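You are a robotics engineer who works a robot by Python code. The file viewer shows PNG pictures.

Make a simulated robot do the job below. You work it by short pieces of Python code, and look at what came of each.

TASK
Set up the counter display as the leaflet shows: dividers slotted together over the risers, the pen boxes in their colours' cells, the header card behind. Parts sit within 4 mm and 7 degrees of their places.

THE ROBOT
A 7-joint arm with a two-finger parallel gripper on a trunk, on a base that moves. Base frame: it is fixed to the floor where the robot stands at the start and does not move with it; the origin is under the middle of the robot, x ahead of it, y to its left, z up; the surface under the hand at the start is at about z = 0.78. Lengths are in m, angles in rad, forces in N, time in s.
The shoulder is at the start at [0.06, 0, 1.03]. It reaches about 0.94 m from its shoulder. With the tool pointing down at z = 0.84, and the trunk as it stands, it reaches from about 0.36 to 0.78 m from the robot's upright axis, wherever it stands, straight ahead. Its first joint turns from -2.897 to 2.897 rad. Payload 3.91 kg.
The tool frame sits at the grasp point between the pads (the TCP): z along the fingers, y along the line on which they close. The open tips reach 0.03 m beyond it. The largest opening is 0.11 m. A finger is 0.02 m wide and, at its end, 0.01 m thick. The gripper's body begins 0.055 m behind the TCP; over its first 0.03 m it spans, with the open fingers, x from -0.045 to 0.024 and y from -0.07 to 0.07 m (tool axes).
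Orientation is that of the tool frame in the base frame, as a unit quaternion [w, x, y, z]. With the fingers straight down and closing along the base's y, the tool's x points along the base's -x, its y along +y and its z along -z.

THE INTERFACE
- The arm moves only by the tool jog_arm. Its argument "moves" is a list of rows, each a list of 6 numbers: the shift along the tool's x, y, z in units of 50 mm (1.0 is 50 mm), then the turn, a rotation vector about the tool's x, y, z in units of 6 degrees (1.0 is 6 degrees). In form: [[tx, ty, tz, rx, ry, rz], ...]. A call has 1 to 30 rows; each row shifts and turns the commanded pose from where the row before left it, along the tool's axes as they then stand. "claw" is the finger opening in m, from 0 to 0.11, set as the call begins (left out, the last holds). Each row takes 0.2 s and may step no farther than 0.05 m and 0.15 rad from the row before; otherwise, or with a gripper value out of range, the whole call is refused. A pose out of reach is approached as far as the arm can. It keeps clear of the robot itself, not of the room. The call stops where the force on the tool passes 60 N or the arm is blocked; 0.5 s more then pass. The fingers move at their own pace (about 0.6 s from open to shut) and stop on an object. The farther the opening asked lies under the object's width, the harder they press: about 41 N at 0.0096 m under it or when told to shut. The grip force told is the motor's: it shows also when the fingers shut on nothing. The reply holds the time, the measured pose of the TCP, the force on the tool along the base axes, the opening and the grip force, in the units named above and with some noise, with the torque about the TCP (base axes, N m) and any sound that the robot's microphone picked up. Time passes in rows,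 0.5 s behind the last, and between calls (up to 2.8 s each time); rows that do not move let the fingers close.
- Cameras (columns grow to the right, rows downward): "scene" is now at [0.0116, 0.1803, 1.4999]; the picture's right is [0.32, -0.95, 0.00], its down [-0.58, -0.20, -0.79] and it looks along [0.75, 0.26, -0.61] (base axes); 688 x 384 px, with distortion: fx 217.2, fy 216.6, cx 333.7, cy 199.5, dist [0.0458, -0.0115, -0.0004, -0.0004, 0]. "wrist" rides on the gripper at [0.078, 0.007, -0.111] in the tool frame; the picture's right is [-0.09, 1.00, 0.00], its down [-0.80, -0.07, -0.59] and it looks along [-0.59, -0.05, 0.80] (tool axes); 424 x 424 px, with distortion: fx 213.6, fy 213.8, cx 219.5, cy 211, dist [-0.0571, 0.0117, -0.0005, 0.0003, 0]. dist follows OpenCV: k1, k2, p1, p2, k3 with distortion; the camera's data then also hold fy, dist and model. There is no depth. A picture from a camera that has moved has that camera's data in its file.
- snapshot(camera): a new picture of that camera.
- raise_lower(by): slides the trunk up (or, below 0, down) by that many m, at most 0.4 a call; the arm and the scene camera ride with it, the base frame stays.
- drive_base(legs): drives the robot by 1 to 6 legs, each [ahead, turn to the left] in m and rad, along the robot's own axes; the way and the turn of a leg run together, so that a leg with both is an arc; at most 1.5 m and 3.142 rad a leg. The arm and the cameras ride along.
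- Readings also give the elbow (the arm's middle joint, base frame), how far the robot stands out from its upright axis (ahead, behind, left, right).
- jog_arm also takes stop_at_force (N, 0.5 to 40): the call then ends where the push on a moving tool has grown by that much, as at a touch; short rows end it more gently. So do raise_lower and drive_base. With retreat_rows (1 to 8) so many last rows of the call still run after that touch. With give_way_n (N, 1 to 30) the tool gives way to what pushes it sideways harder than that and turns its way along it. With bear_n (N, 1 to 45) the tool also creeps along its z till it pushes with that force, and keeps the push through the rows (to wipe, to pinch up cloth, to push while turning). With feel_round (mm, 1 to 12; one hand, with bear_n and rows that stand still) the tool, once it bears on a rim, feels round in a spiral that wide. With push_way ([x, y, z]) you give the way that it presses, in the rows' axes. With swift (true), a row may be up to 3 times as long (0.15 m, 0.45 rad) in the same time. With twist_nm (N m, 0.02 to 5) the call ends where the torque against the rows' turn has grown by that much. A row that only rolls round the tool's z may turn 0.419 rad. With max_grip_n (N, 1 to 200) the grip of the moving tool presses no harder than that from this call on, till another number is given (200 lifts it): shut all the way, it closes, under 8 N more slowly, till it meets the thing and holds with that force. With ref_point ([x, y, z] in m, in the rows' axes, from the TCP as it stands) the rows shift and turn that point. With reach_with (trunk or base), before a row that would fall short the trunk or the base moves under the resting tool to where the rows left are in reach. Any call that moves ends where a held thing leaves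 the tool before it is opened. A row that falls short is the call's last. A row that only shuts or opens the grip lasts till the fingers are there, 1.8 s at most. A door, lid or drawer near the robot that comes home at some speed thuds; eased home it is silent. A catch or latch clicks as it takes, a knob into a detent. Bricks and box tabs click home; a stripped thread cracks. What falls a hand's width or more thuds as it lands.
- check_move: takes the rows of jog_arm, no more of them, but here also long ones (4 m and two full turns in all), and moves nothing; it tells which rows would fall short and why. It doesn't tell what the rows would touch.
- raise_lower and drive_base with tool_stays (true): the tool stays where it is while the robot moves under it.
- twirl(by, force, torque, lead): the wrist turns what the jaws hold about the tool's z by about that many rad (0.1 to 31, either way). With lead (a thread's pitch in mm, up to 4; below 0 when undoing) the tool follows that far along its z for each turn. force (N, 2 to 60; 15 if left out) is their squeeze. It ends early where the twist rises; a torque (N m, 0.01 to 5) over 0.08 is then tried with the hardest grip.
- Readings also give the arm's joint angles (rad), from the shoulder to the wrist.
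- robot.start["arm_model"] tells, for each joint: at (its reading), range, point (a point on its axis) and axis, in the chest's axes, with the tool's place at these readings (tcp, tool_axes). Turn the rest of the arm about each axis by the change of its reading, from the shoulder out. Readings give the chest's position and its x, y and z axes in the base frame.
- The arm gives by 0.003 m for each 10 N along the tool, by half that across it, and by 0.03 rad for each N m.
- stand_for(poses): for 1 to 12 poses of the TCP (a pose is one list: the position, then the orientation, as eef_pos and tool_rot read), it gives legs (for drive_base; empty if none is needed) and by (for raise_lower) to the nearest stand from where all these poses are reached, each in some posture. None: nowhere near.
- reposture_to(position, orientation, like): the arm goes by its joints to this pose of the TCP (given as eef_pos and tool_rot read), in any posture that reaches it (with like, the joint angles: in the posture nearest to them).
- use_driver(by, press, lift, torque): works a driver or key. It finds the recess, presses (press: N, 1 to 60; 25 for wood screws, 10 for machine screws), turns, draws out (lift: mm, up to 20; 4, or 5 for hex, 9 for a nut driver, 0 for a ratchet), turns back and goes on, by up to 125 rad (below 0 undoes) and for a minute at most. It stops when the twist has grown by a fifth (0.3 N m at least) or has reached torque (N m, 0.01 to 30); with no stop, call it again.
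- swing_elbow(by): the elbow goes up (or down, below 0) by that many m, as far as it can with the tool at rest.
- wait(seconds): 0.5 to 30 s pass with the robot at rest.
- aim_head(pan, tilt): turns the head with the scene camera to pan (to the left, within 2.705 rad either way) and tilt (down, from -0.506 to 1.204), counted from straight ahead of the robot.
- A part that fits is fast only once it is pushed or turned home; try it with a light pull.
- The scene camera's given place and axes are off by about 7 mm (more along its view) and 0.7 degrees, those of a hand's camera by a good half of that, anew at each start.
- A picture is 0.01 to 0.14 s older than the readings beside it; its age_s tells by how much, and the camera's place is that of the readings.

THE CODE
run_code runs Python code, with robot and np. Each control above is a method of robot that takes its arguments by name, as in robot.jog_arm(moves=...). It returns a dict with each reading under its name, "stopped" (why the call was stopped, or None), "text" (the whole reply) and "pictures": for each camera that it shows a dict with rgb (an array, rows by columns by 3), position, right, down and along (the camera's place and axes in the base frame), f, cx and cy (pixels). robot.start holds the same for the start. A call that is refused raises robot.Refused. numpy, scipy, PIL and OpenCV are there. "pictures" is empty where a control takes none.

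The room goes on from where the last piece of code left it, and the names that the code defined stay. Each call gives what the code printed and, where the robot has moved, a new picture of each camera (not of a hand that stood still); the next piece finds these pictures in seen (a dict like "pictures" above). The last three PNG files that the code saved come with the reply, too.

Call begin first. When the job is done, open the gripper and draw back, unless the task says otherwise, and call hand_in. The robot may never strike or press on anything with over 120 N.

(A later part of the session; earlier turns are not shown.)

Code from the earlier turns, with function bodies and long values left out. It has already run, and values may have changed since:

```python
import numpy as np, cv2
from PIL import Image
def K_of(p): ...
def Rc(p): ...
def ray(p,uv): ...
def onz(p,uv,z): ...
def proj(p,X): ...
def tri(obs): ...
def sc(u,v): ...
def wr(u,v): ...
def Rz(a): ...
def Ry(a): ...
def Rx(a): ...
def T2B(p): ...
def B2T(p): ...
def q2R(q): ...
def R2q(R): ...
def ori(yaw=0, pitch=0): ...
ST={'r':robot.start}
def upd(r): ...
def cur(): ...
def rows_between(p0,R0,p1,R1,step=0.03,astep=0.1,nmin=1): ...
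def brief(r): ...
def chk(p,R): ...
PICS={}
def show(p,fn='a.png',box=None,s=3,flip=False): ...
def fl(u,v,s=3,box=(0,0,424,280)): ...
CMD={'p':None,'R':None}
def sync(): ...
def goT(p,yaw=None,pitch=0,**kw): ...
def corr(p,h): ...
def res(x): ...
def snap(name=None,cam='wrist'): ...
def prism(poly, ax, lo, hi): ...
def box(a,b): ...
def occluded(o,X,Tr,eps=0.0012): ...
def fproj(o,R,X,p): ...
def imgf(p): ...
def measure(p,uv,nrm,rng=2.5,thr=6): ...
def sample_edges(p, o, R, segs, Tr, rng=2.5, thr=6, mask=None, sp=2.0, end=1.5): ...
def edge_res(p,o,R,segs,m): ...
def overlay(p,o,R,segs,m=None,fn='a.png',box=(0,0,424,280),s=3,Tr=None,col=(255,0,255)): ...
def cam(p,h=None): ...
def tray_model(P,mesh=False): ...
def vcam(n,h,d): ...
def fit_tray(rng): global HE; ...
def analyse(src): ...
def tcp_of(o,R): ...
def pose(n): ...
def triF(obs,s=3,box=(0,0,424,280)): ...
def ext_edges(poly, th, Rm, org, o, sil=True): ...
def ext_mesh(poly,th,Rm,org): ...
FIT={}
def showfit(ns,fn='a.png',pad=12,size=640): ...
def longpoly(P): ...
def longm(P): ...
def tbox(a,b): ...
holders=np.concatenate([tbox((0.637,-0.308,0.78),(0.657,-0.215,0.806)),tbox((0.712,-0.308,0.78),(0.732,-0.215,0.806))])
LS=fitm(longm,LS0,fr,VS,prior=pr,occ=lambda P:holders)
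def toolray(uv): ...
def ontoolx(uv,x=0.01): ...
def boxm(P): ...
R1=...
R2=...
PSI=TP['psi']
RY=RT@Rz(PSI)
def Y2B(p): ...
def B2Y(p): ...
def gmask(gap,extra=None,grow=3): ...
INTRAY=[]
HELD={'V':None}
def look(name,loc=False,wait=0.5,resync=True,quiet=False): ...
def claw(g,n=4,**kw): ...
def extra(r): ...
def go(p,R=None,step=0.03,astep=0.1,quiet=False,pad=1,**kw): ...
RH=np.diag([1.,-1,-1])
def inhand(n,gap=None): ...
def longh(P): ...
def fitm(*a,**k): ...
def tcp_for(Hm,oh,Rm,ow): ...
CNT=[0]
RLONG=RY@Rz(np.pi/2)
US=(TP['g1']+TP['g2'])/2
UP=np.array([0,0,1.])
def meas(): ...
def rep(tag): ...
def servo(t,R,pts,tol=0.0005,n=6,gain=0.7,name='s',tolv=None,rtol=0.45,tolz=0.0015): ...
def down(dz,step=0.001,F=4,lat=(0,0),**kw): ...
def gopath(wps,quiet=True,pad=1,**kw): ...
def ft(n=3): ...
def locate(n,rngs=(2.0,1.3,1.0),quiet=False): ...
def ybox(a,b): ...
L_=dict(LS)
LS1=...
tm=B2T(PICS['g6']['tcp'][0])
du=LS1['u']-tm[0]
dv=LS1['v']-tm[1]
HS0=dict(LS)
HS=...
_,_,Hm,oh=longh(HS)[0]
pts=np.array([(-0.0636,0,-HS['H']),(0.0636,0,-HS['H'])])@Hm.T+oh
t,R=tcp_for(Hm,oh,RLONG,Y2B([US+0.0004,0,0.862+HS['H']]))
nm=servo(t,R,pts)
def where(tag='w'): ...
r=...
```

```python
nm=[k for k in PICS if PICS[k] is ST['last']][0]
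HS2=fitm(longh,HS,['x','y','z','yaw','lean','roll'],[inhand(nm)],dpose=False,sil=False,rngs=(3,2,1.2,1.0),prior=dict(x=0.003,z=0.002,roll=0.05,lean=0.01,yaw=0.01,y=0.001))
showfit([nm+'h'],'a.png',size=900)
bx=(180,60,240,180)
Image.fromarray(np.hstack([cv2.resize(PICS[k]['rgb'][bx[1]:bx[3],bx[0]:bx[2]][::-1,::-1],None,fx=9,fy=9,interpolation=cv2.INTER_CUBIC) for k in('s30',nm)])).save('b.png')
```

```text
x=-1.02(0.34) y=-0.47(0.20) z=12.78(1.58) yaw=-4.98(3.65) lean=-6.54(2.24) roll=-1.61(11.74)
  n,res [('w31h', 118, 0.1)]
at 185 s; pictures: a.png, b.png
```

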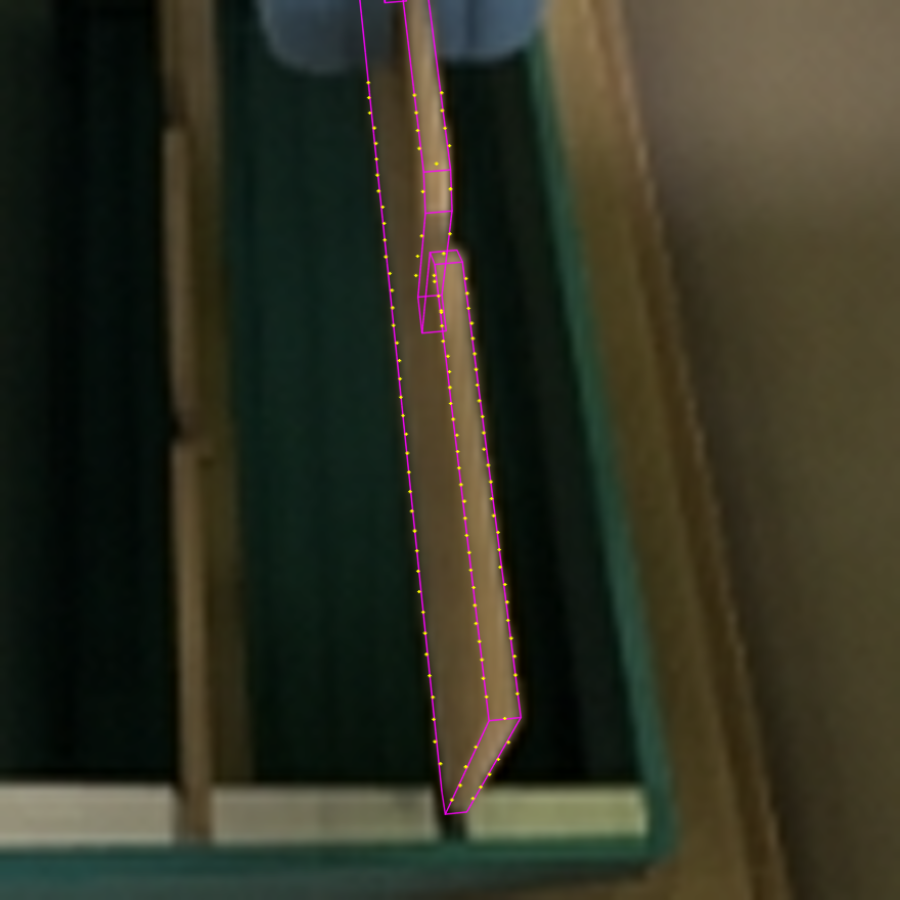

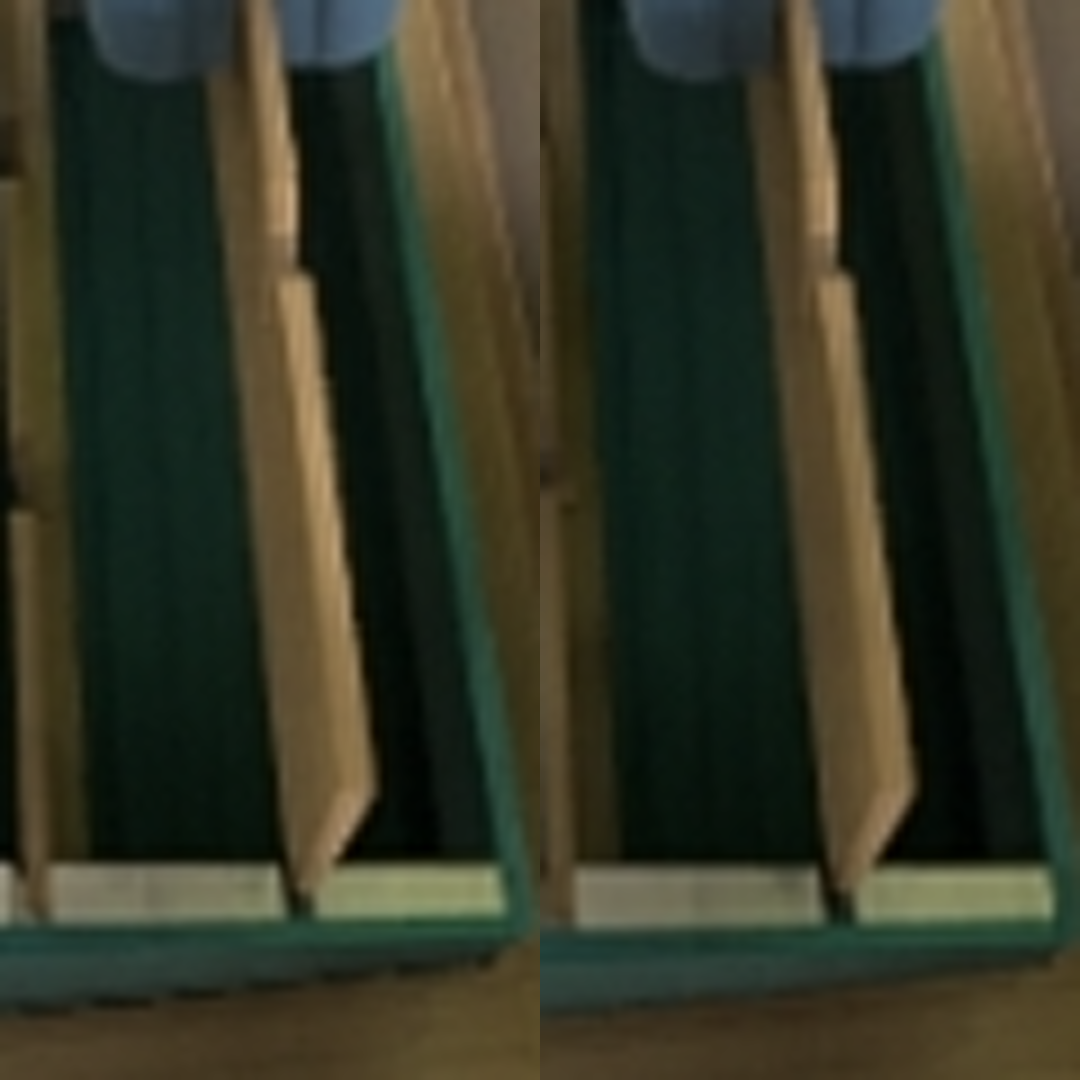

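```python
gopath([(CMD['p']+RY@[0.0007,0.001,0.001],CMD['R'],0.001)],quiet=False,pad=2); ft(1); X=where()
r=down(0.008,step=0.001,F=4); ft(1); X=where()
if not r['stopped']:
    r=down(0.045,step=0.003,F=5); ft(1); X=where()
    if not r['stopped']:
        r=down(X[:,2].mean()-0.7885+0.004,step=0.001,F=4); ft(1); X=where()
show(ST['last'],'a.png',flip=True,box=(100,0,330,250),s=4)
```

```text
t 186.0 Y [-13.3   0.8 930.7] F [-0.   0.2 -0.3] M [-0.01 -0.02  0.  ] gap 0.0013 
  F [ 0.24 -0.34 -0.07] M [0.028 0.042 0.   ]
  pts [[-12.5, -63.7, 852.7], [-12.8, 63.5, 852.8]] nest [-0.43  0.01 -0.3 ]
t 188.9 Y [-10.6  -0.9 922. ] F [ 0.1 -0.1 -0.2] M [-0.   -0.01 -0.02] gap 0.0013 
  F [-0.02 -0.05  0.06] M [-0.046  0.019  0.01 ]
  pts [[-12.0, -64.0, 845.1], [-12.4, 63.2, 845.0]] nest [-0.35  0.05  0.11]
t 193.2 Y [-13.4   0.8 877. ] F [-0.3  0.4  0.1] M [ 0.02  0.01 -0.01] gap 0.0013 
  F [-0.19 -0.09 -0.3 ] M [ 0.002 -0.022 -0.02 ]
  pts [[-12.3, -63.2, 799.5], [-12.7, 64.0, 799.5]] nest [-0.46  0.2   0.43]
t 197.5 Y [-12.7  -0.1 865.8] F [-0.2 -0.4  0.6] M [0.03 0.04 0.01] gap 0.0013 ['stopped in row 16: the force on the tool changed by as much ']
  F [-0.06  0.1   0.05] M [ 0.013  0.005 -0.01 ]
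  pts [[-12.5, -64.0, 788.2], [-12.8, 63.2, 788.2]] nest [-0.37  0.4  -0.05]
at 198 s; pictures: scene, wrist, a.png
```

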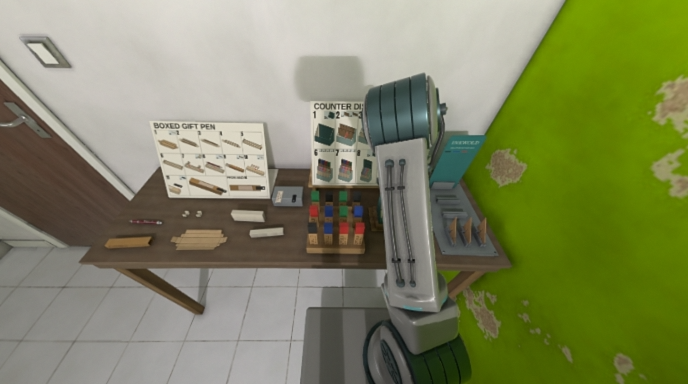

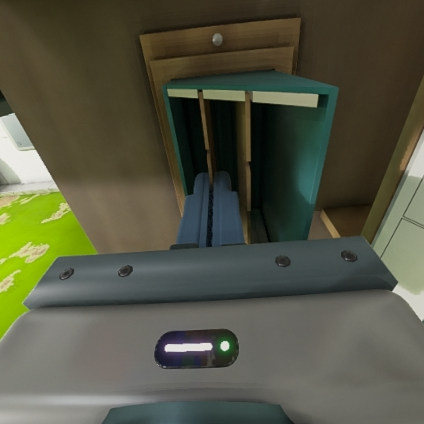

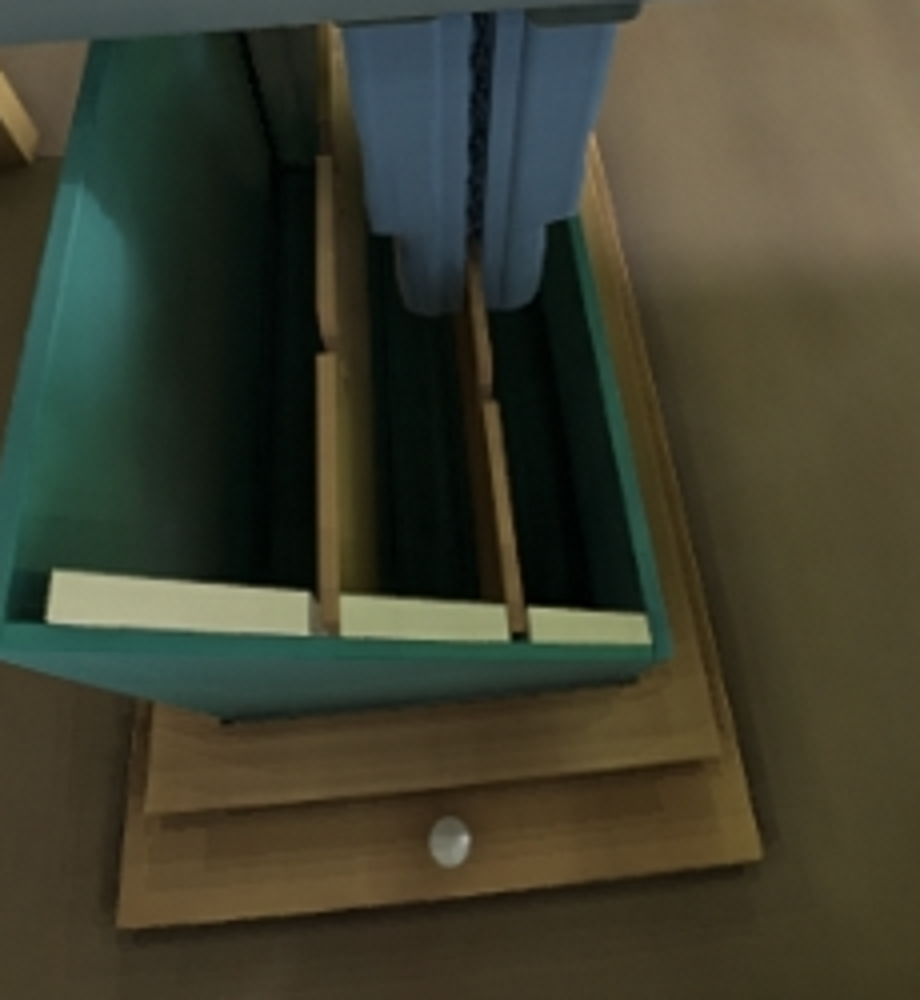

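```python
claw(0.008); HELD['V']=None
gopath([(CMD['p']+0.04*UP,CMD['R'],0.005),(CMD['p']+0.09*UP,CMD['R'],0.02)],quiet=False)
INTRAY.append(ybox((US-0.001,-0.0636,0.7885),(US+0.001,0.0636,0.854)))
claw(0.06)
p=look('i6',loc=True); show(p,'a.png',flip=True,box=(100,0,330,250),s=4)
goT([0.61,-0.02,1.02],quiet=True)
goT([0.60,0.25,1.02],quiet=True)
print(chk(T2B([R1['u'],R1['v'],0.85]),ori(-np.pi/2+R1['yaw'])))
print(ST['r']['joint angles'])
```

```text
claw 0.008 gap 0.0084 gf 0.0 F [ 0.2 -0.1  0. ] None []
t 201.9 Y [-10.9   1.2 956.5] F [ 0.  -0.7  0.8] M [-0.02 -0.01 -0.01] gap 0.0084 
claw 0.06 gap 0.0602 gf 0.0 F [0.1 0.1 0.1] None []
loc i6 n 340 res 0.13 d [ 0.26  0.43 -0.31] [0.01 0.   0.01] nest [ 0.14  0.31 -0.62]
look i6 T [621.8 -25.2 957.2] Y [-10.4   1.7 957.2] vs cmd [ 0.7 -0.2  2.3] [-0.04  0.09  0.11] F [0.19, -0.09, 0.04]
every row is in reach
[-0.984, 0.386, -0.712, 1.827, 0.288, 1.044, 1.731]
at 207 s; pictures: scene, wrist, a.png
```

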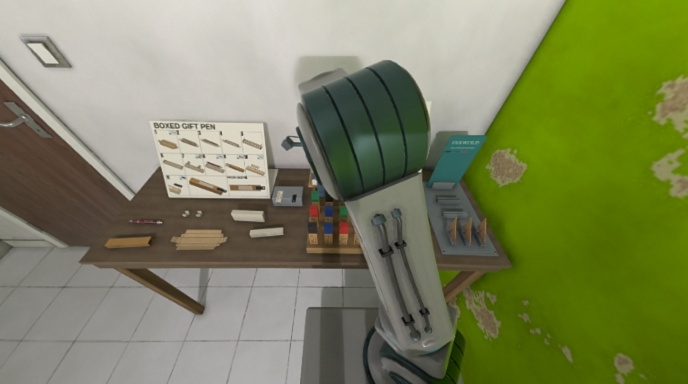

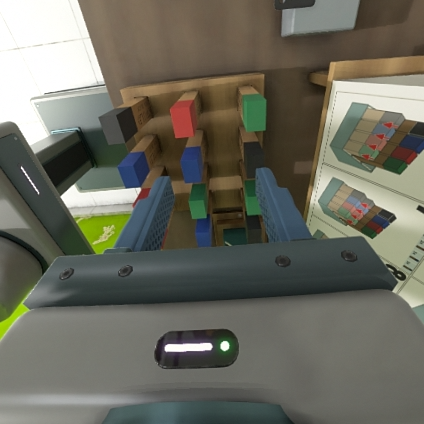

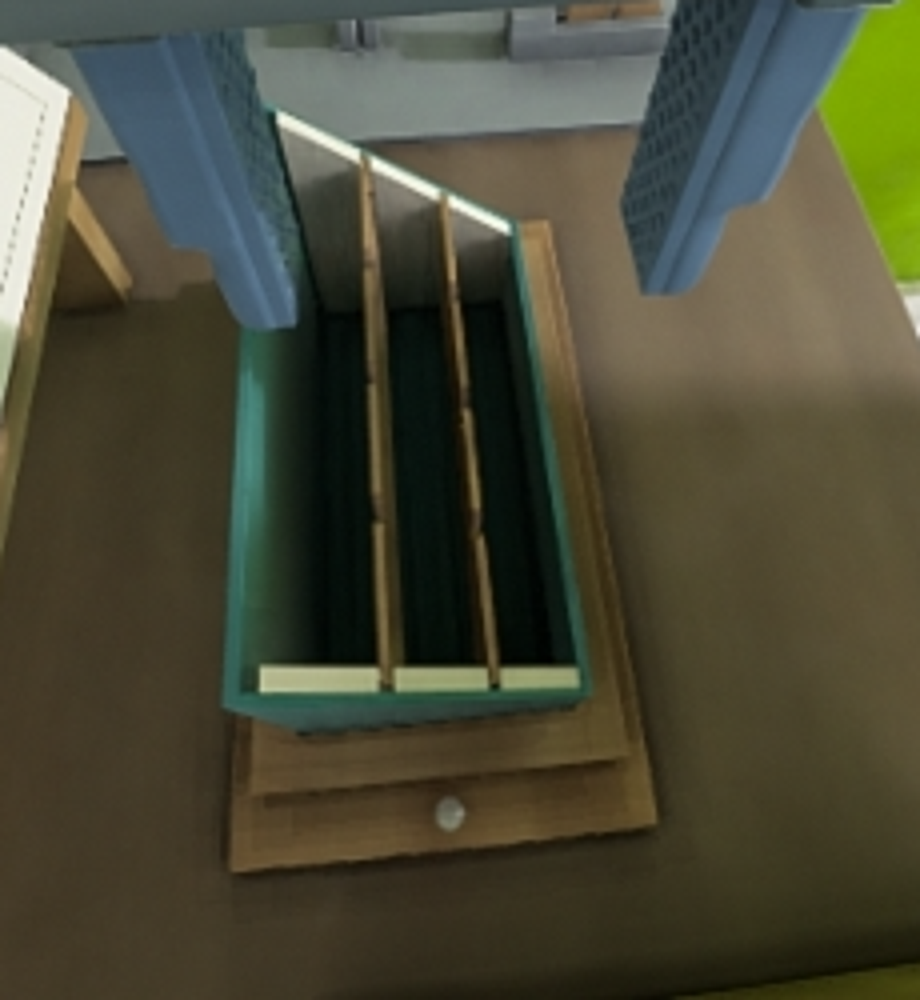

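```python
PICS['b3']=snap('b3'); PICS['b3']['mask']=gmask(0.06)
goT([0.60,0.47,1.0],quiet=True)
goT([R1['u'],R1['v'],0.885],-np.pi/2+R1['yaw'],quiet=True)
p=look('r4')
R1b=fitm(boxm,R1,['u','v','z','yaw','w','H','th'],['r1','r2','r3','r4'],rngs=(3,2,1.3),prior=dict(yaw=0.1))
R1c=fitm(boxm,R1b,['u','v','yaw'],['r4'],rngs=(2,1.3),dpose=False,prior=dict(yaw=0.1)); showfit(['r4'],'a.png',size=800)
print(ST['r']['joint angles'])
claw(0.0,n=5,max_grip_n=10)
goT([R1c['u'],R1c['v'],0.863],-np.pi/2+R1c['yaw'],quiet=True,step=0.01)
r=gopath([(CMD['p']-0.018*UP,CMD['R'],0.0007)],quiet=False,pad=3,stop_at_force=2.5); ft(1)
p=look('r5',resync=False)
```

```text
look r4 T [618.3 537.4 884.6] Y [-10.6 564.4 884.6] vs cmd [-1.5 -2.2 -0.4] [ 0.01 -0.32  0.26] F [0.12, -0.17, 0.16]
u=619.75(0.57) v=539.69(0.40) z=823.84(1.31) yaw=-43.61(1.34) w=59.17(0.41) H=44.30(0.67) th=18.21(0.23)
  n,res [('r1', 120, 0.08), ('r2', 122, 0.04), ('r3', 182, 0.04), ('r4', 0, None)]
u=619.75(20.00) v=539.69(20.00) yaw=-43.61(100.00)
  n,res [('r4', 0, None)]
[-1.082, 1.0, -0.534, 1.126, 0.489, 1.129, 2.175]
claw 0.0 gap 0.0003 gf 0.0 F [-0.1 -0.  -0. ] None []
t 223.5 Y [-10.2 567.8 843.2] F [-0.1 -0.4 -0. ] M [-0.   -0.01  0.  ] gap 0.0003 
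  F [ 0.26 -0.02 -0.26] M [ 0.02 -0.03  0.03]
look r5 T [620.7 541.1 844.4] Y [ -8.2 568.1 844.4] vs cmd [ 0.9  1.4 -0.6] [-0.18  0.15 -0.34] F [0.33, 0.0, -0.43]
at 225 s; pictures: scene, wrist, a.png
```

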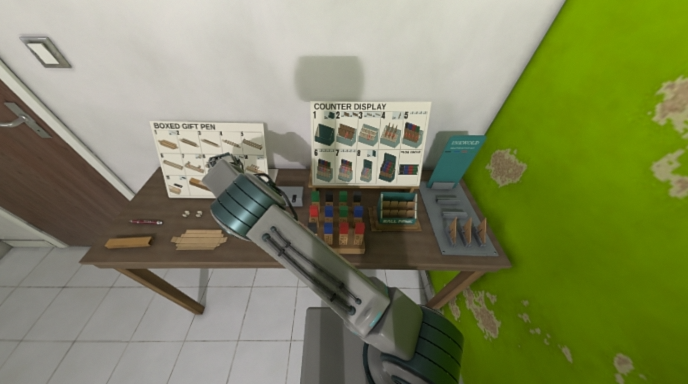

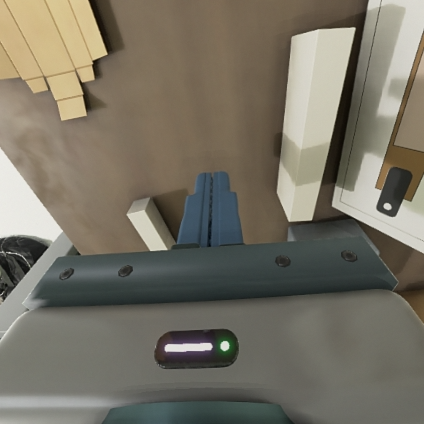

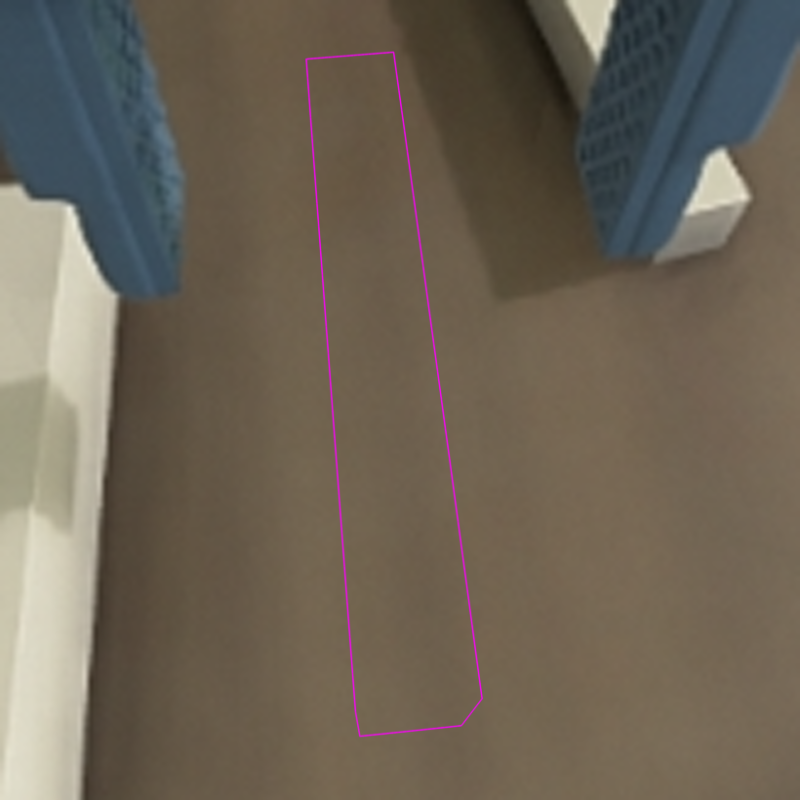

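```python
show(PICS['r4'],'a.png',flip=True,box=(0,0,424,280))
gopath([(CMD['p']+0.09*UP,CMD['R'],0.02)],claw=0.11)
goT([0.66,0.52,0.94],-0.5,quiet=True); p=look('r6'); show(p,'b.png',flip=True,box=(0,0,424,280))
goT([0.64,0.50,0.93],0.3,quiet=True); p=look('r7'); show(p,'c.png',flip=True,box=(0,0,424,280))
```

```text
look r6 T [659.4 522.6 939.1] Y [ 30.4 549.4 939.1] vs cmd [-0.6  2.6 -0.9] [-0.2   0.07 -0.55] F [-0.05, -0.16, -0.25]
look r7 T [640.6 499.2 929.7] Y [ 11.5 526.1 929.7] vs cmd [ 0.6 -0.8 -0.3] [-0.08 -0.14  0.27] F [-0.22, 0.21, 0.08]
at 232 s; pictures: scene, wrist, a.png, b.png, c.png
```

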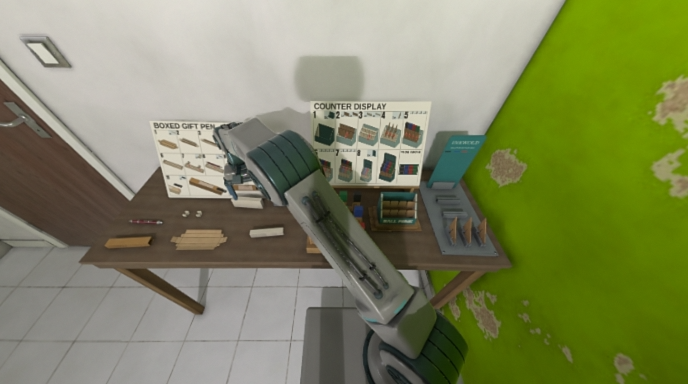

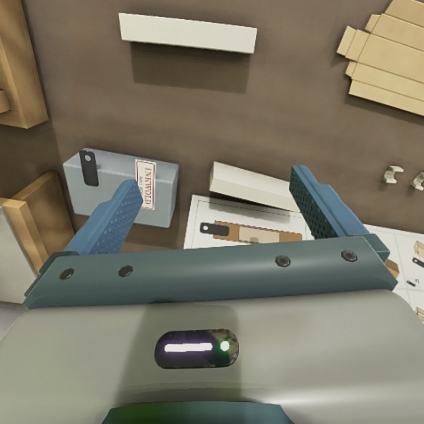

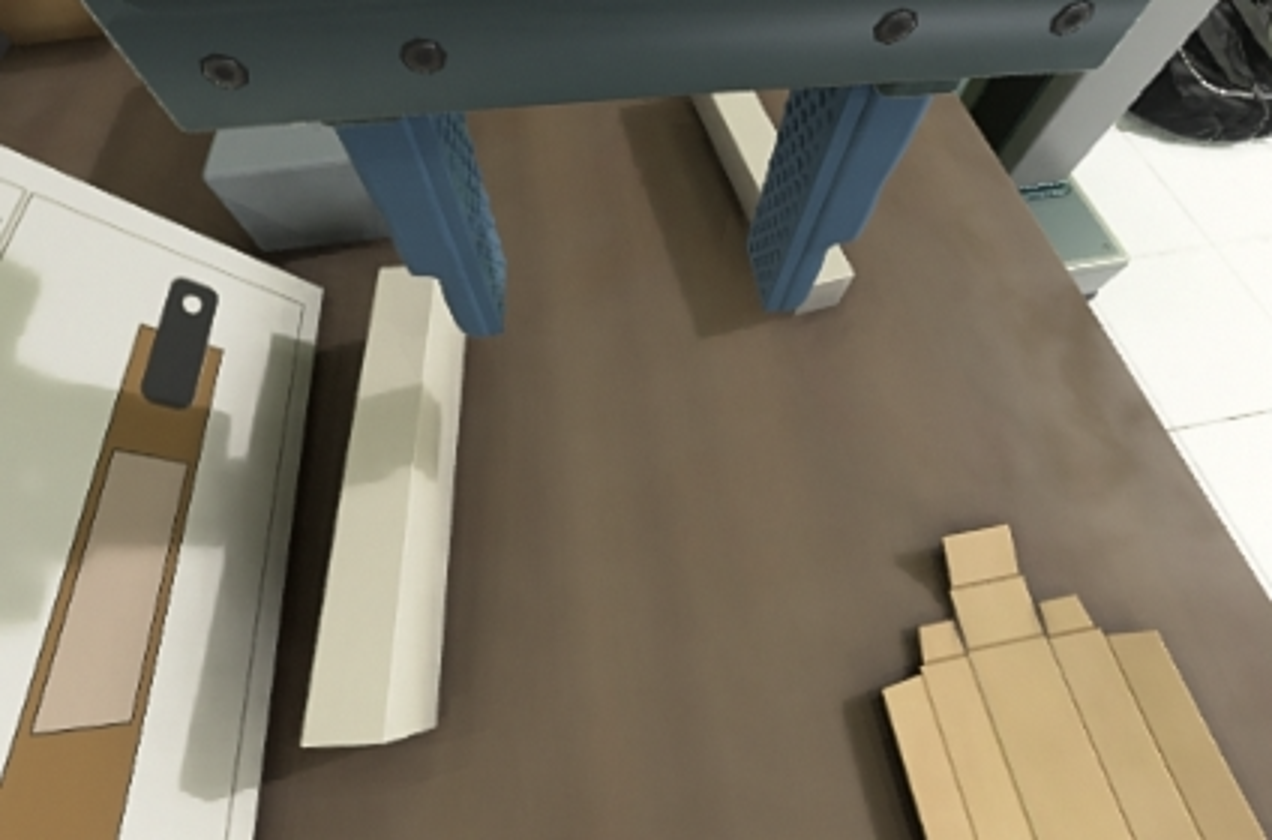

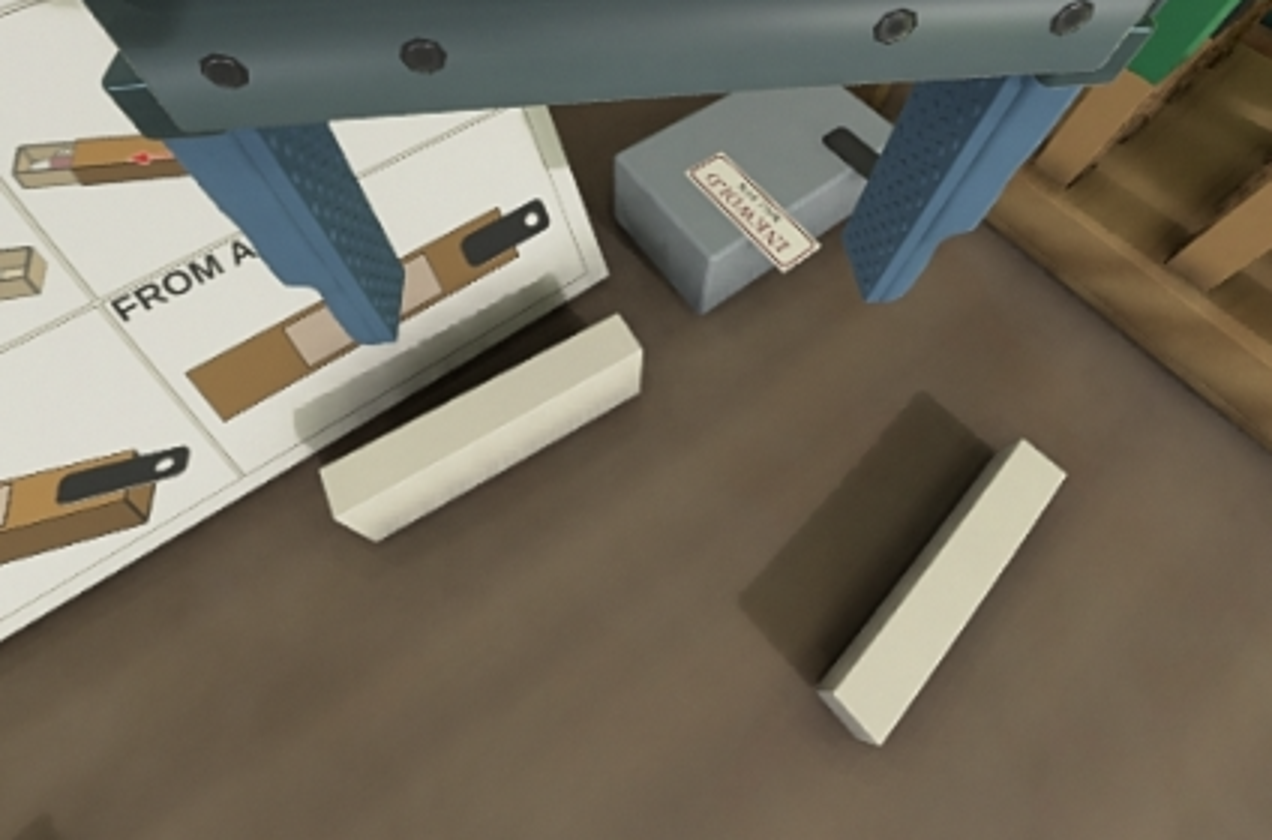

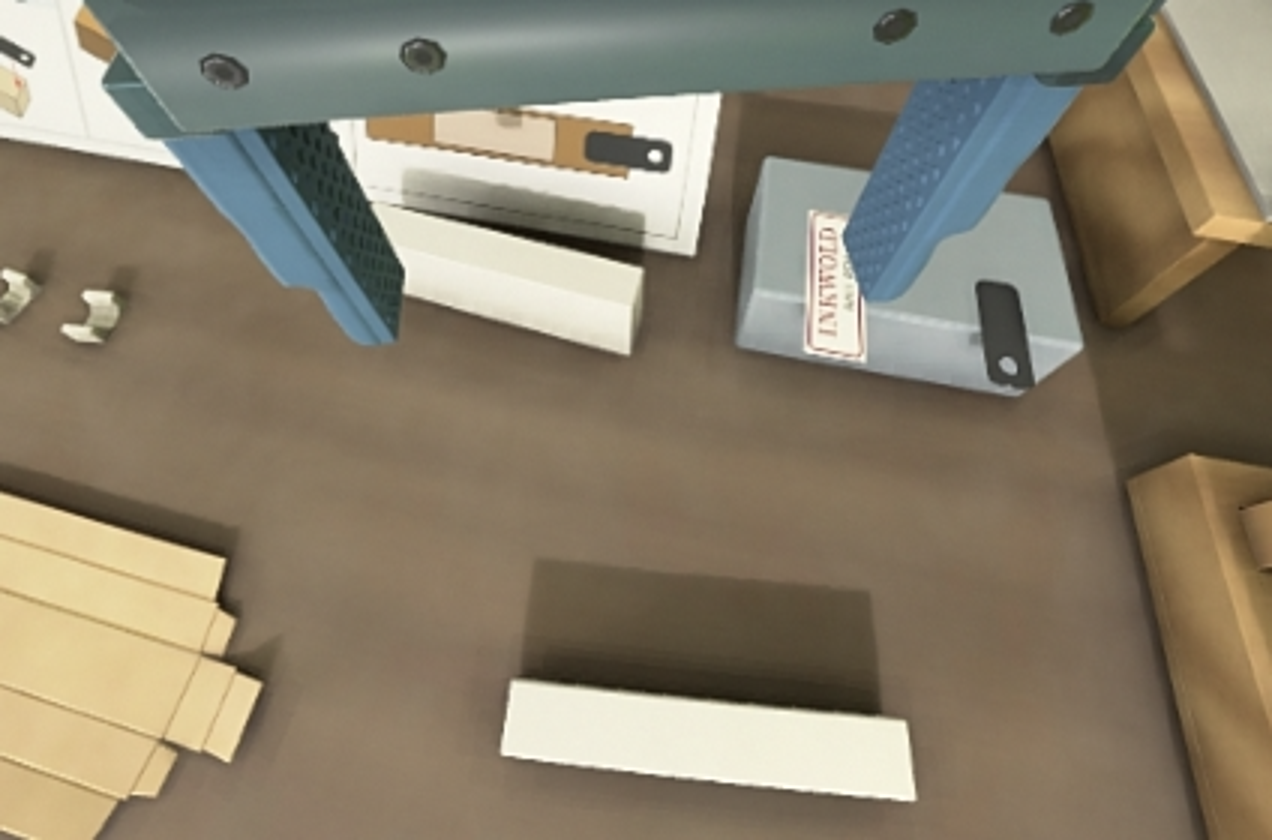

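```python
a=triF(dict(r4=(380,267),r6=(619,313),r7=(644,268))); b=triF(dict(r4=(301,746),r6=(319,468))); print(a,b)
print('leaflet corner',triF(dict(r4=(322,289),r6=(608,274),r7=(695,255))),'tab hole',triF(dict(r4=(192,304),r6=(532,219),r7=(655,156))))
c=(a[0]+b[0])/2; yaw=-np.arctan2(b[0][0]-a[0][0],b[0][1]-a[0][1])
R1n=dict(R1); R1n.update(u=c[0]-0.009,v=c[1],yaw=yaw)
R1n=fitm(boxm,R1n,['u','v','z','yaw','w','H','th'],['r4','r5','r6','r7'],rngs=(5,3,2,1.3),prior=dict(yaw=0.1)); showfit(['r4','r5','r6','r7'],'a.png')
R2n=dict(R2);R2n.update(z=0.802,H=0.022,w=0.0592)
R2n=fitm(boxm,R2n,['u','v','z','yaw','w','H','th'],['r1','r2','r3','r6','r7'],rngs=(3,2,1.3),prior=dict(yaw=0.1,w=0.0003,H=0.001))
print(chk(T2B([R1n['u'],R1n['v'],0.845]),ori(-np.pi/2+R1n['yaw'])))
```

```text
(array([0.6913, 0.503 , 0.8254]), np.float64(0.7)) (array([0.6966, 0.6191, 0.8328]), np.float64(0.2))
leaflet corner (array([0.7269, 0.4842, 0.7862]), np.float64(0.3)) tab hole (array([0.7484, 0.5085, 0.8257]), np.float64(0.4))
u=686.89(0.38) v=562.51(0.26) z=826.04(0.80) yaw=-73.39(1.05) w=58.56(0.26) H=43.58(0.68) th=18.00(0.24)
  n,res [('r4', 158, 0.09), ('r5', 226, 0.07), ('r6', 125, 0.06), ('r7', 87, 0.09)]
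u=552.37(0.20) v=457.16(0.28) z=801.81(0.80) yaw=117.04(0.90) w=59.11(0.20) H=22.00(0.65) th=18.47(0.10)
  n,res [('r1', 142, 0.09), ('r2', 169, 0.1), ('r3', 127, 0.18), ('r6', 122, 0.04), ('r7', 151, 0.15)]
every row is in reach
at 232 s; pictures: scene, wrist, a.png
```

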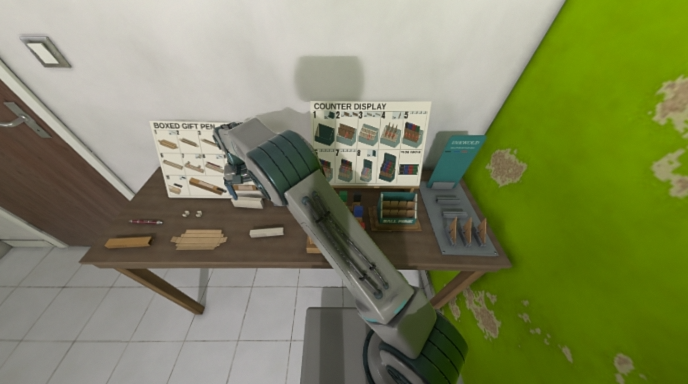

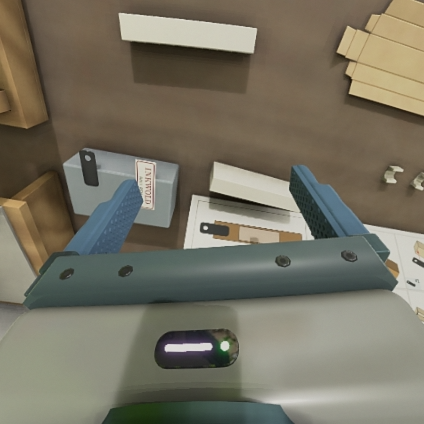

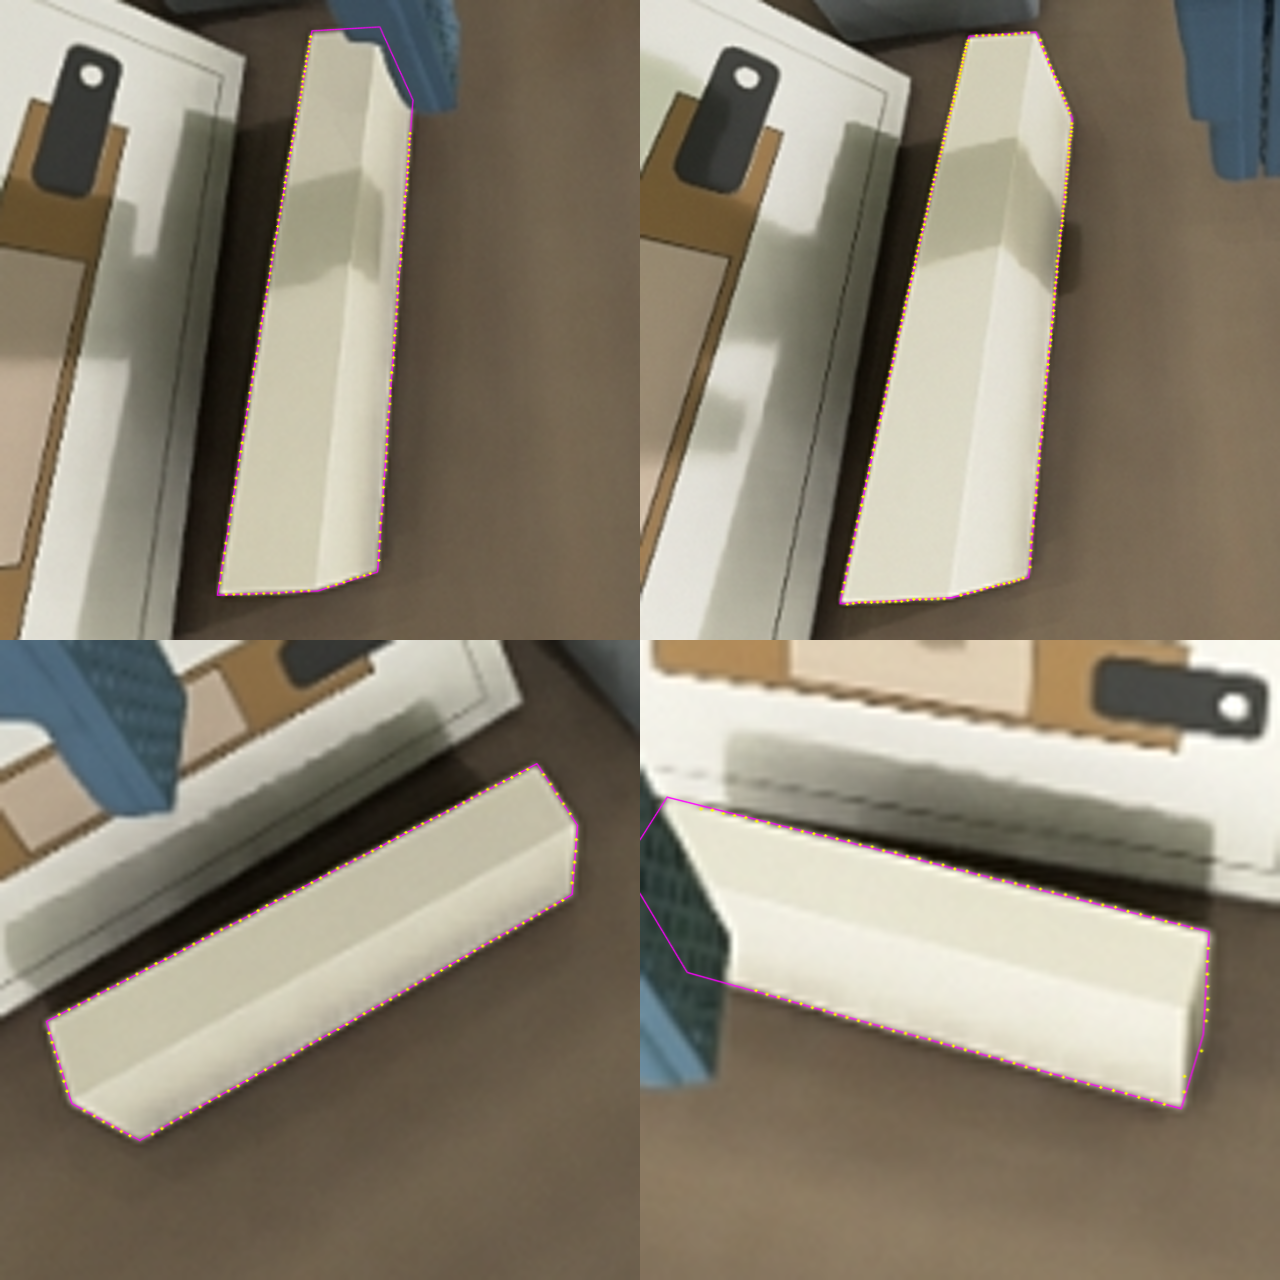

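```python
R1n.update(z=0.8245,H=0.044,w=0.0590,th=0.0182)
goT([0.66,0.54,0.92],-np.pi/2+R1n['yaw'],quiet=True,claw=0.045)
goT([R1n['u'],R1n['v'],0.88],quiet=True)
p=look('r8')
R1c=fitm(boxm,R1n,['u','v','z','yaw'],['r8'],rngs=(3,2,1.3),dpose=False,prior=dict(yaw=0.1,z=0.002)); showfit(['r8'],'a.png',size=800)
print(ST['r']['joint angles'])
if len(FIT['r8'][4][0])>100:
    claw(0.0,n=5,max_grip_n=10)
    goT([R1c['u'],R1c['v'],0.863],-np.pi/2+R1c['yaw'],quiet=True,step=0.01)
    r=gopath([(CMD['p']-0.016*UP,CMD['R'],0.0006)],quiet=False,pad=3,stop_at_force=2.5); ft(1)
    p=look('r9',resync=False)
```

```text
look r8 T [688.9 563.1 879.5] Y [ 60.1 589.7 879.5] vs cmd [ 2.   0.6 -0.5] [0.53 0.21 0.19] F [-0.14, 0.1, -0.19]
u=688.36(0.09) v=563.16(0.22) z=825.13(0.57) yaw=-74.98(1.88)
  n,res [('r8', 149, 0.12)]
[-0.894, 1.26, -0.511, 0.555, 0.501, 1.389, 2.281]
claw 0.0 gap 0.0002 gf 8.6 F [ 0. -0. -0.] None []
t 248.2 Y [ 56.3 588.  852.4] F [-0.8 -0.5  0.3] M [ 0.05 -0.02  0.02] gap 0.0002 ['stopped in row 21: the force on the tool changed by as much ']
  F [ 0.03 -0.19  0.6 ] M [-0.005  0.013  0.02 ]
look r9 T [686.6 561.8 852.7] Y [ 57.8 588.4 852.7] vs cmd [-1.8 -1.3 -0.4] [-0.25  0.16 -0.17] F [-0.1, -0.33, 0.74]
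at 249 s; pictures: scene, wrist, a.png
```

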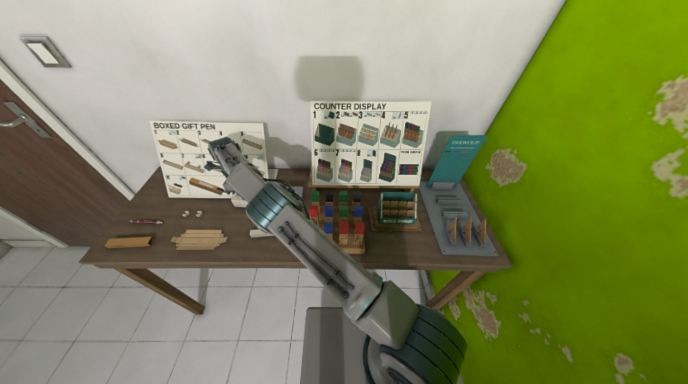

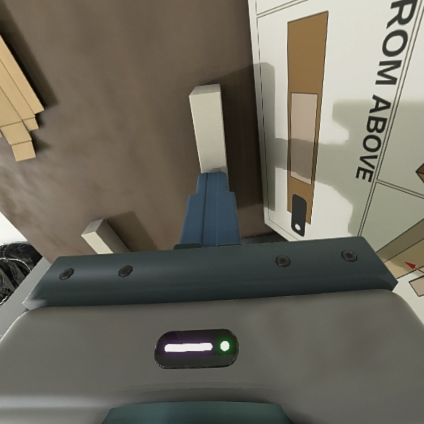

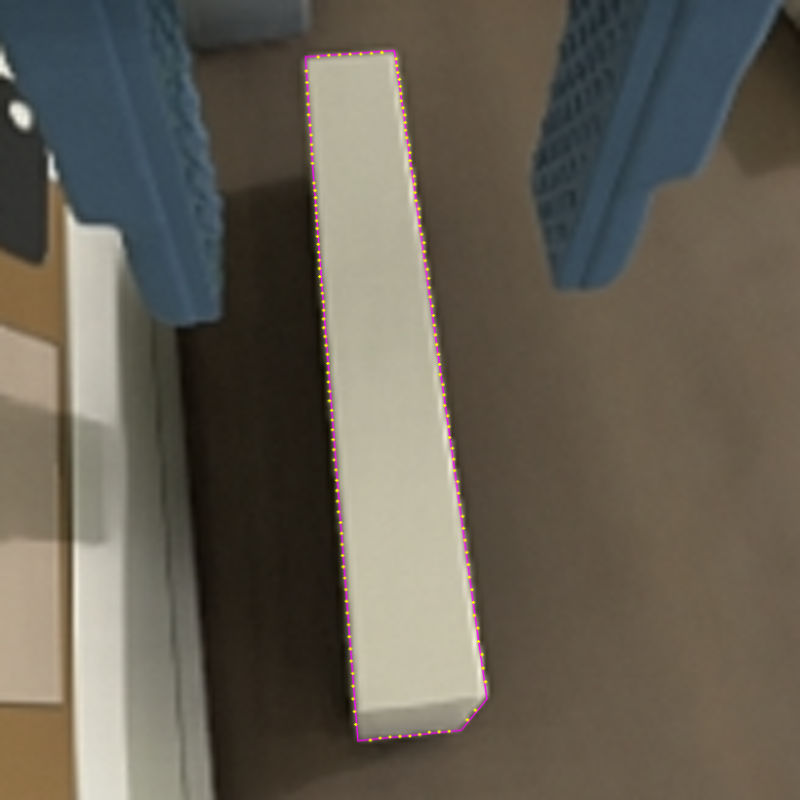

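```python
TIP=0.028
def boxh(P): return [([(-P['w'],-P['H']),(P['w'],-P['H']),(P['w'],0),(-P['w'],0)],P['th'],RH@Rz(P['yaw'])@Rx(P['lean'])@Ry(P['roll']),np.array([P['x'],P['y'],P['z']]))]
R1d=fitm(boxm,R1c,['u','v','yaw'],['r9'],rngs=(3,2,1.3),dpose=False,prior=dict(yaw=0.1))
tm=B2T(PICS['r9']['tcp'][0]); du,dv=R1d['u']-tm[0],R1d['v']-tm[1]; print(du,dv)
c0=CMD['p'].copy()
gopath([(c0+0.004*UP,CMD['R'],0.002)],pad=0)
claw(0.034,n=3)
gopath([(c0+T2B([du,dv,-0.006]),CMD['R'],0.002)],quiet=False,stop_at_force=4)
p=look('r10',resync=False)
claw(0.0,n=7,max_grip_n=16)
p=look('r11',resync=False)
gopath([(CMD['p']+0.01*UP,CMD['R'],0.002),(CMD['p']+T2B([-0.03,-0.01,0.05]),CMD['R'],0.01)],quiet=False)
p=look('r12',resync=False)
HR0=dict(R1n);HR0.update(x=0,y=-0.0005,z=TIP-0.006,yaw=0,lean=-0.005,roll=0)
HR=fitm(boxh,HR0,['x','y','z','yaw','lean','roll'],[inhand('r12')],dpose=False,sil=False,rngs=(3,2,1.2),prior=dict(x=0.002,z=0.001,roll=0.02,lean=0.02,yaw=0.02,y=0.001)); showfit(['r12h'],'a.png',size=800)
```

```text
u=687.81(0.17) v=562.41(0.16) yaw=-74.16(4.60)
  n,res [('r9', 78, 0.13)]
0.001217961232776843 0.0005982055678480647
claw 0.034 gap 0.0342 gf 0.1 F [-0.1 -0.1 -0.2] None []
t 252.9 Y [ 59.  588.9 846.5] F [ 0.4 -1.1  0.2] M [0.02 0.   0.  ] gap 0.0342 
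look r10 T [687.7 561.8 848. ] Y [ 58.9 588.4 848. ] vs cmd [-1.9 -1.9  0.9] [-0.22  0.23 -0.2 ] F [0.24, 0.2, -0.21]
claw 0.0 gap 0.0177 gf 14.3 F [ 0.1  0.2 -0.1] None []
look r11 T [687.6 562.3 846.9] Y [ 58.8 588.9 846.9] vs cmd [-2.  -1.5 -0.2] [-0.26 -0.16 -0.19] F [0.12, 0.0, 0.05]
t 258.9 Y [ 29.3 579.1 895.8] F [ 0.3 -0.4  0.2] M [ 0.03 -0.    0.  ] gap 0.0177 
look r12 T [656.9 553.1 897.4] Y [ 28.1 579.8 897.4] vs cmd [-2.6 -0.7  0.3] [-0.25 -0.15 -0.13] F [-0.21, 0.12, 0.12]
x=1.39(0.12) y=-0.47(0.11) z=22.12(0.70) yaw=-1.98(1.96) lean=6.54(3.40) roll=-5.50(4.19)
  n,res [('r12h', 150, 0.13)]
at 259 s; pictures: scene, wrist, a.png
```

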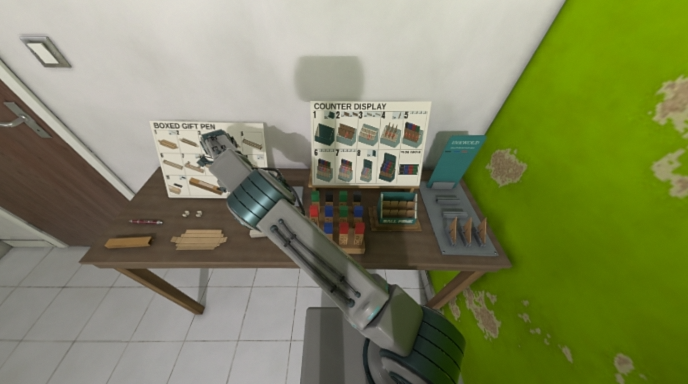

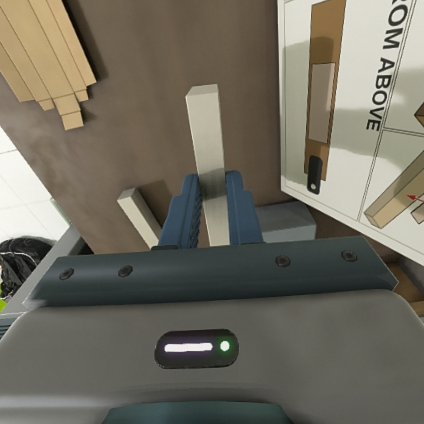

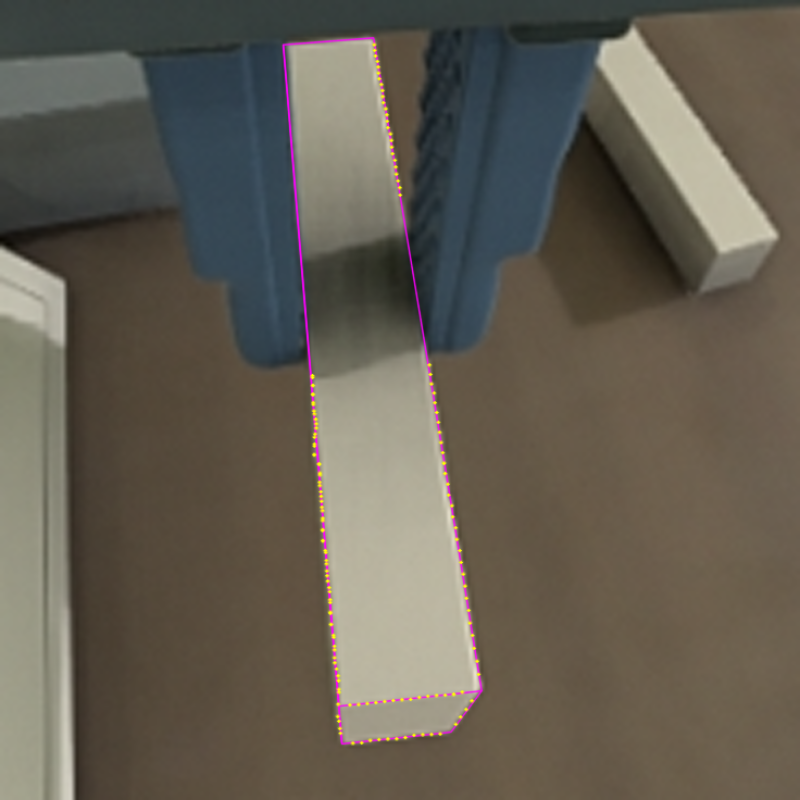

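```python
CMD['p'],CMD['R']=PICS['r12']['tcp']
goT([0.60,0.50,1.02],quiet=True,step=0.02)
goT([0.62,0.0,1.02],-np.pi/2+PSI,quiet=True,step=0.025)
go(Y2B([0.020,0,0.98]),quiet=True,step=0.02)
HELD['V']=[ext_edges(*boxh(HR)[0],None).reshape(-1,3)]
p=look('r13',loc=True)
HR=fitm(boxh,HR,['x','y','z','yaw','lean','roll'],[inhand('r13')],dpose=False,sil=False,rngs=(2,1.2),prior=dict(x=0.002,z=0.001,roll=0.02,lean=0.02,yaw=0.02,y=0.001))
_,_,Hm,oh=boxh(HR)[0]
pts=np.array([(-0.059,0,-HR['H']),(0.059,0,-HR['H'])])@Hm.T+oh
t,R=tcp_for(Hm,oh,RLONG,Y2B([0.0203,0,0.903+HR['H']]))
go(t,R,step=0.01,quiet=True)
nm=servo(t,R,pts)
showfit([nm],'a.png',size=900)
```

```text
loc r13 n 267 res 0.14 d [ 0.96  0.88 -0.03] [0.01 0.   0.03] nest [ 0.47  0.37 -0.7 ]
look r13 T [654.7 -27.  980.6] Y [ 22.5  -0.2 980.6] vs cmd [ 2.5 -0.2  0.6] [-0.13  0.08  0.03] F [0.03, -0.12, -0.01]
x=1.33(0.12) y=-0.25(0.11) z=20.86(0.71) yaw=-4.86(2.02) lean=2.06(3.25) roll=-13.26(4.28)
  n,res [('r13h', 149, 0.14)]
s36 e mm [[-0.79, 0.34, -0.28], [-0.48, 0.34, -0.13]] rot deg [ 0.08  0.19 -0.15] n 278
s37 e mm [[-0.8, 0.35, -0.22], [-0.49, 0.35, -0.05]] rot deg [ 0.08  0.19 -0.15] n 279
s38 e mm [[0.22, 0.4, -0.83], [0.62, 0.4, -0.75]] rot deg [ 0.04  0.22 -0.2 ] n 279
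at 271 s; pictures: scene, wrist, a.png
```

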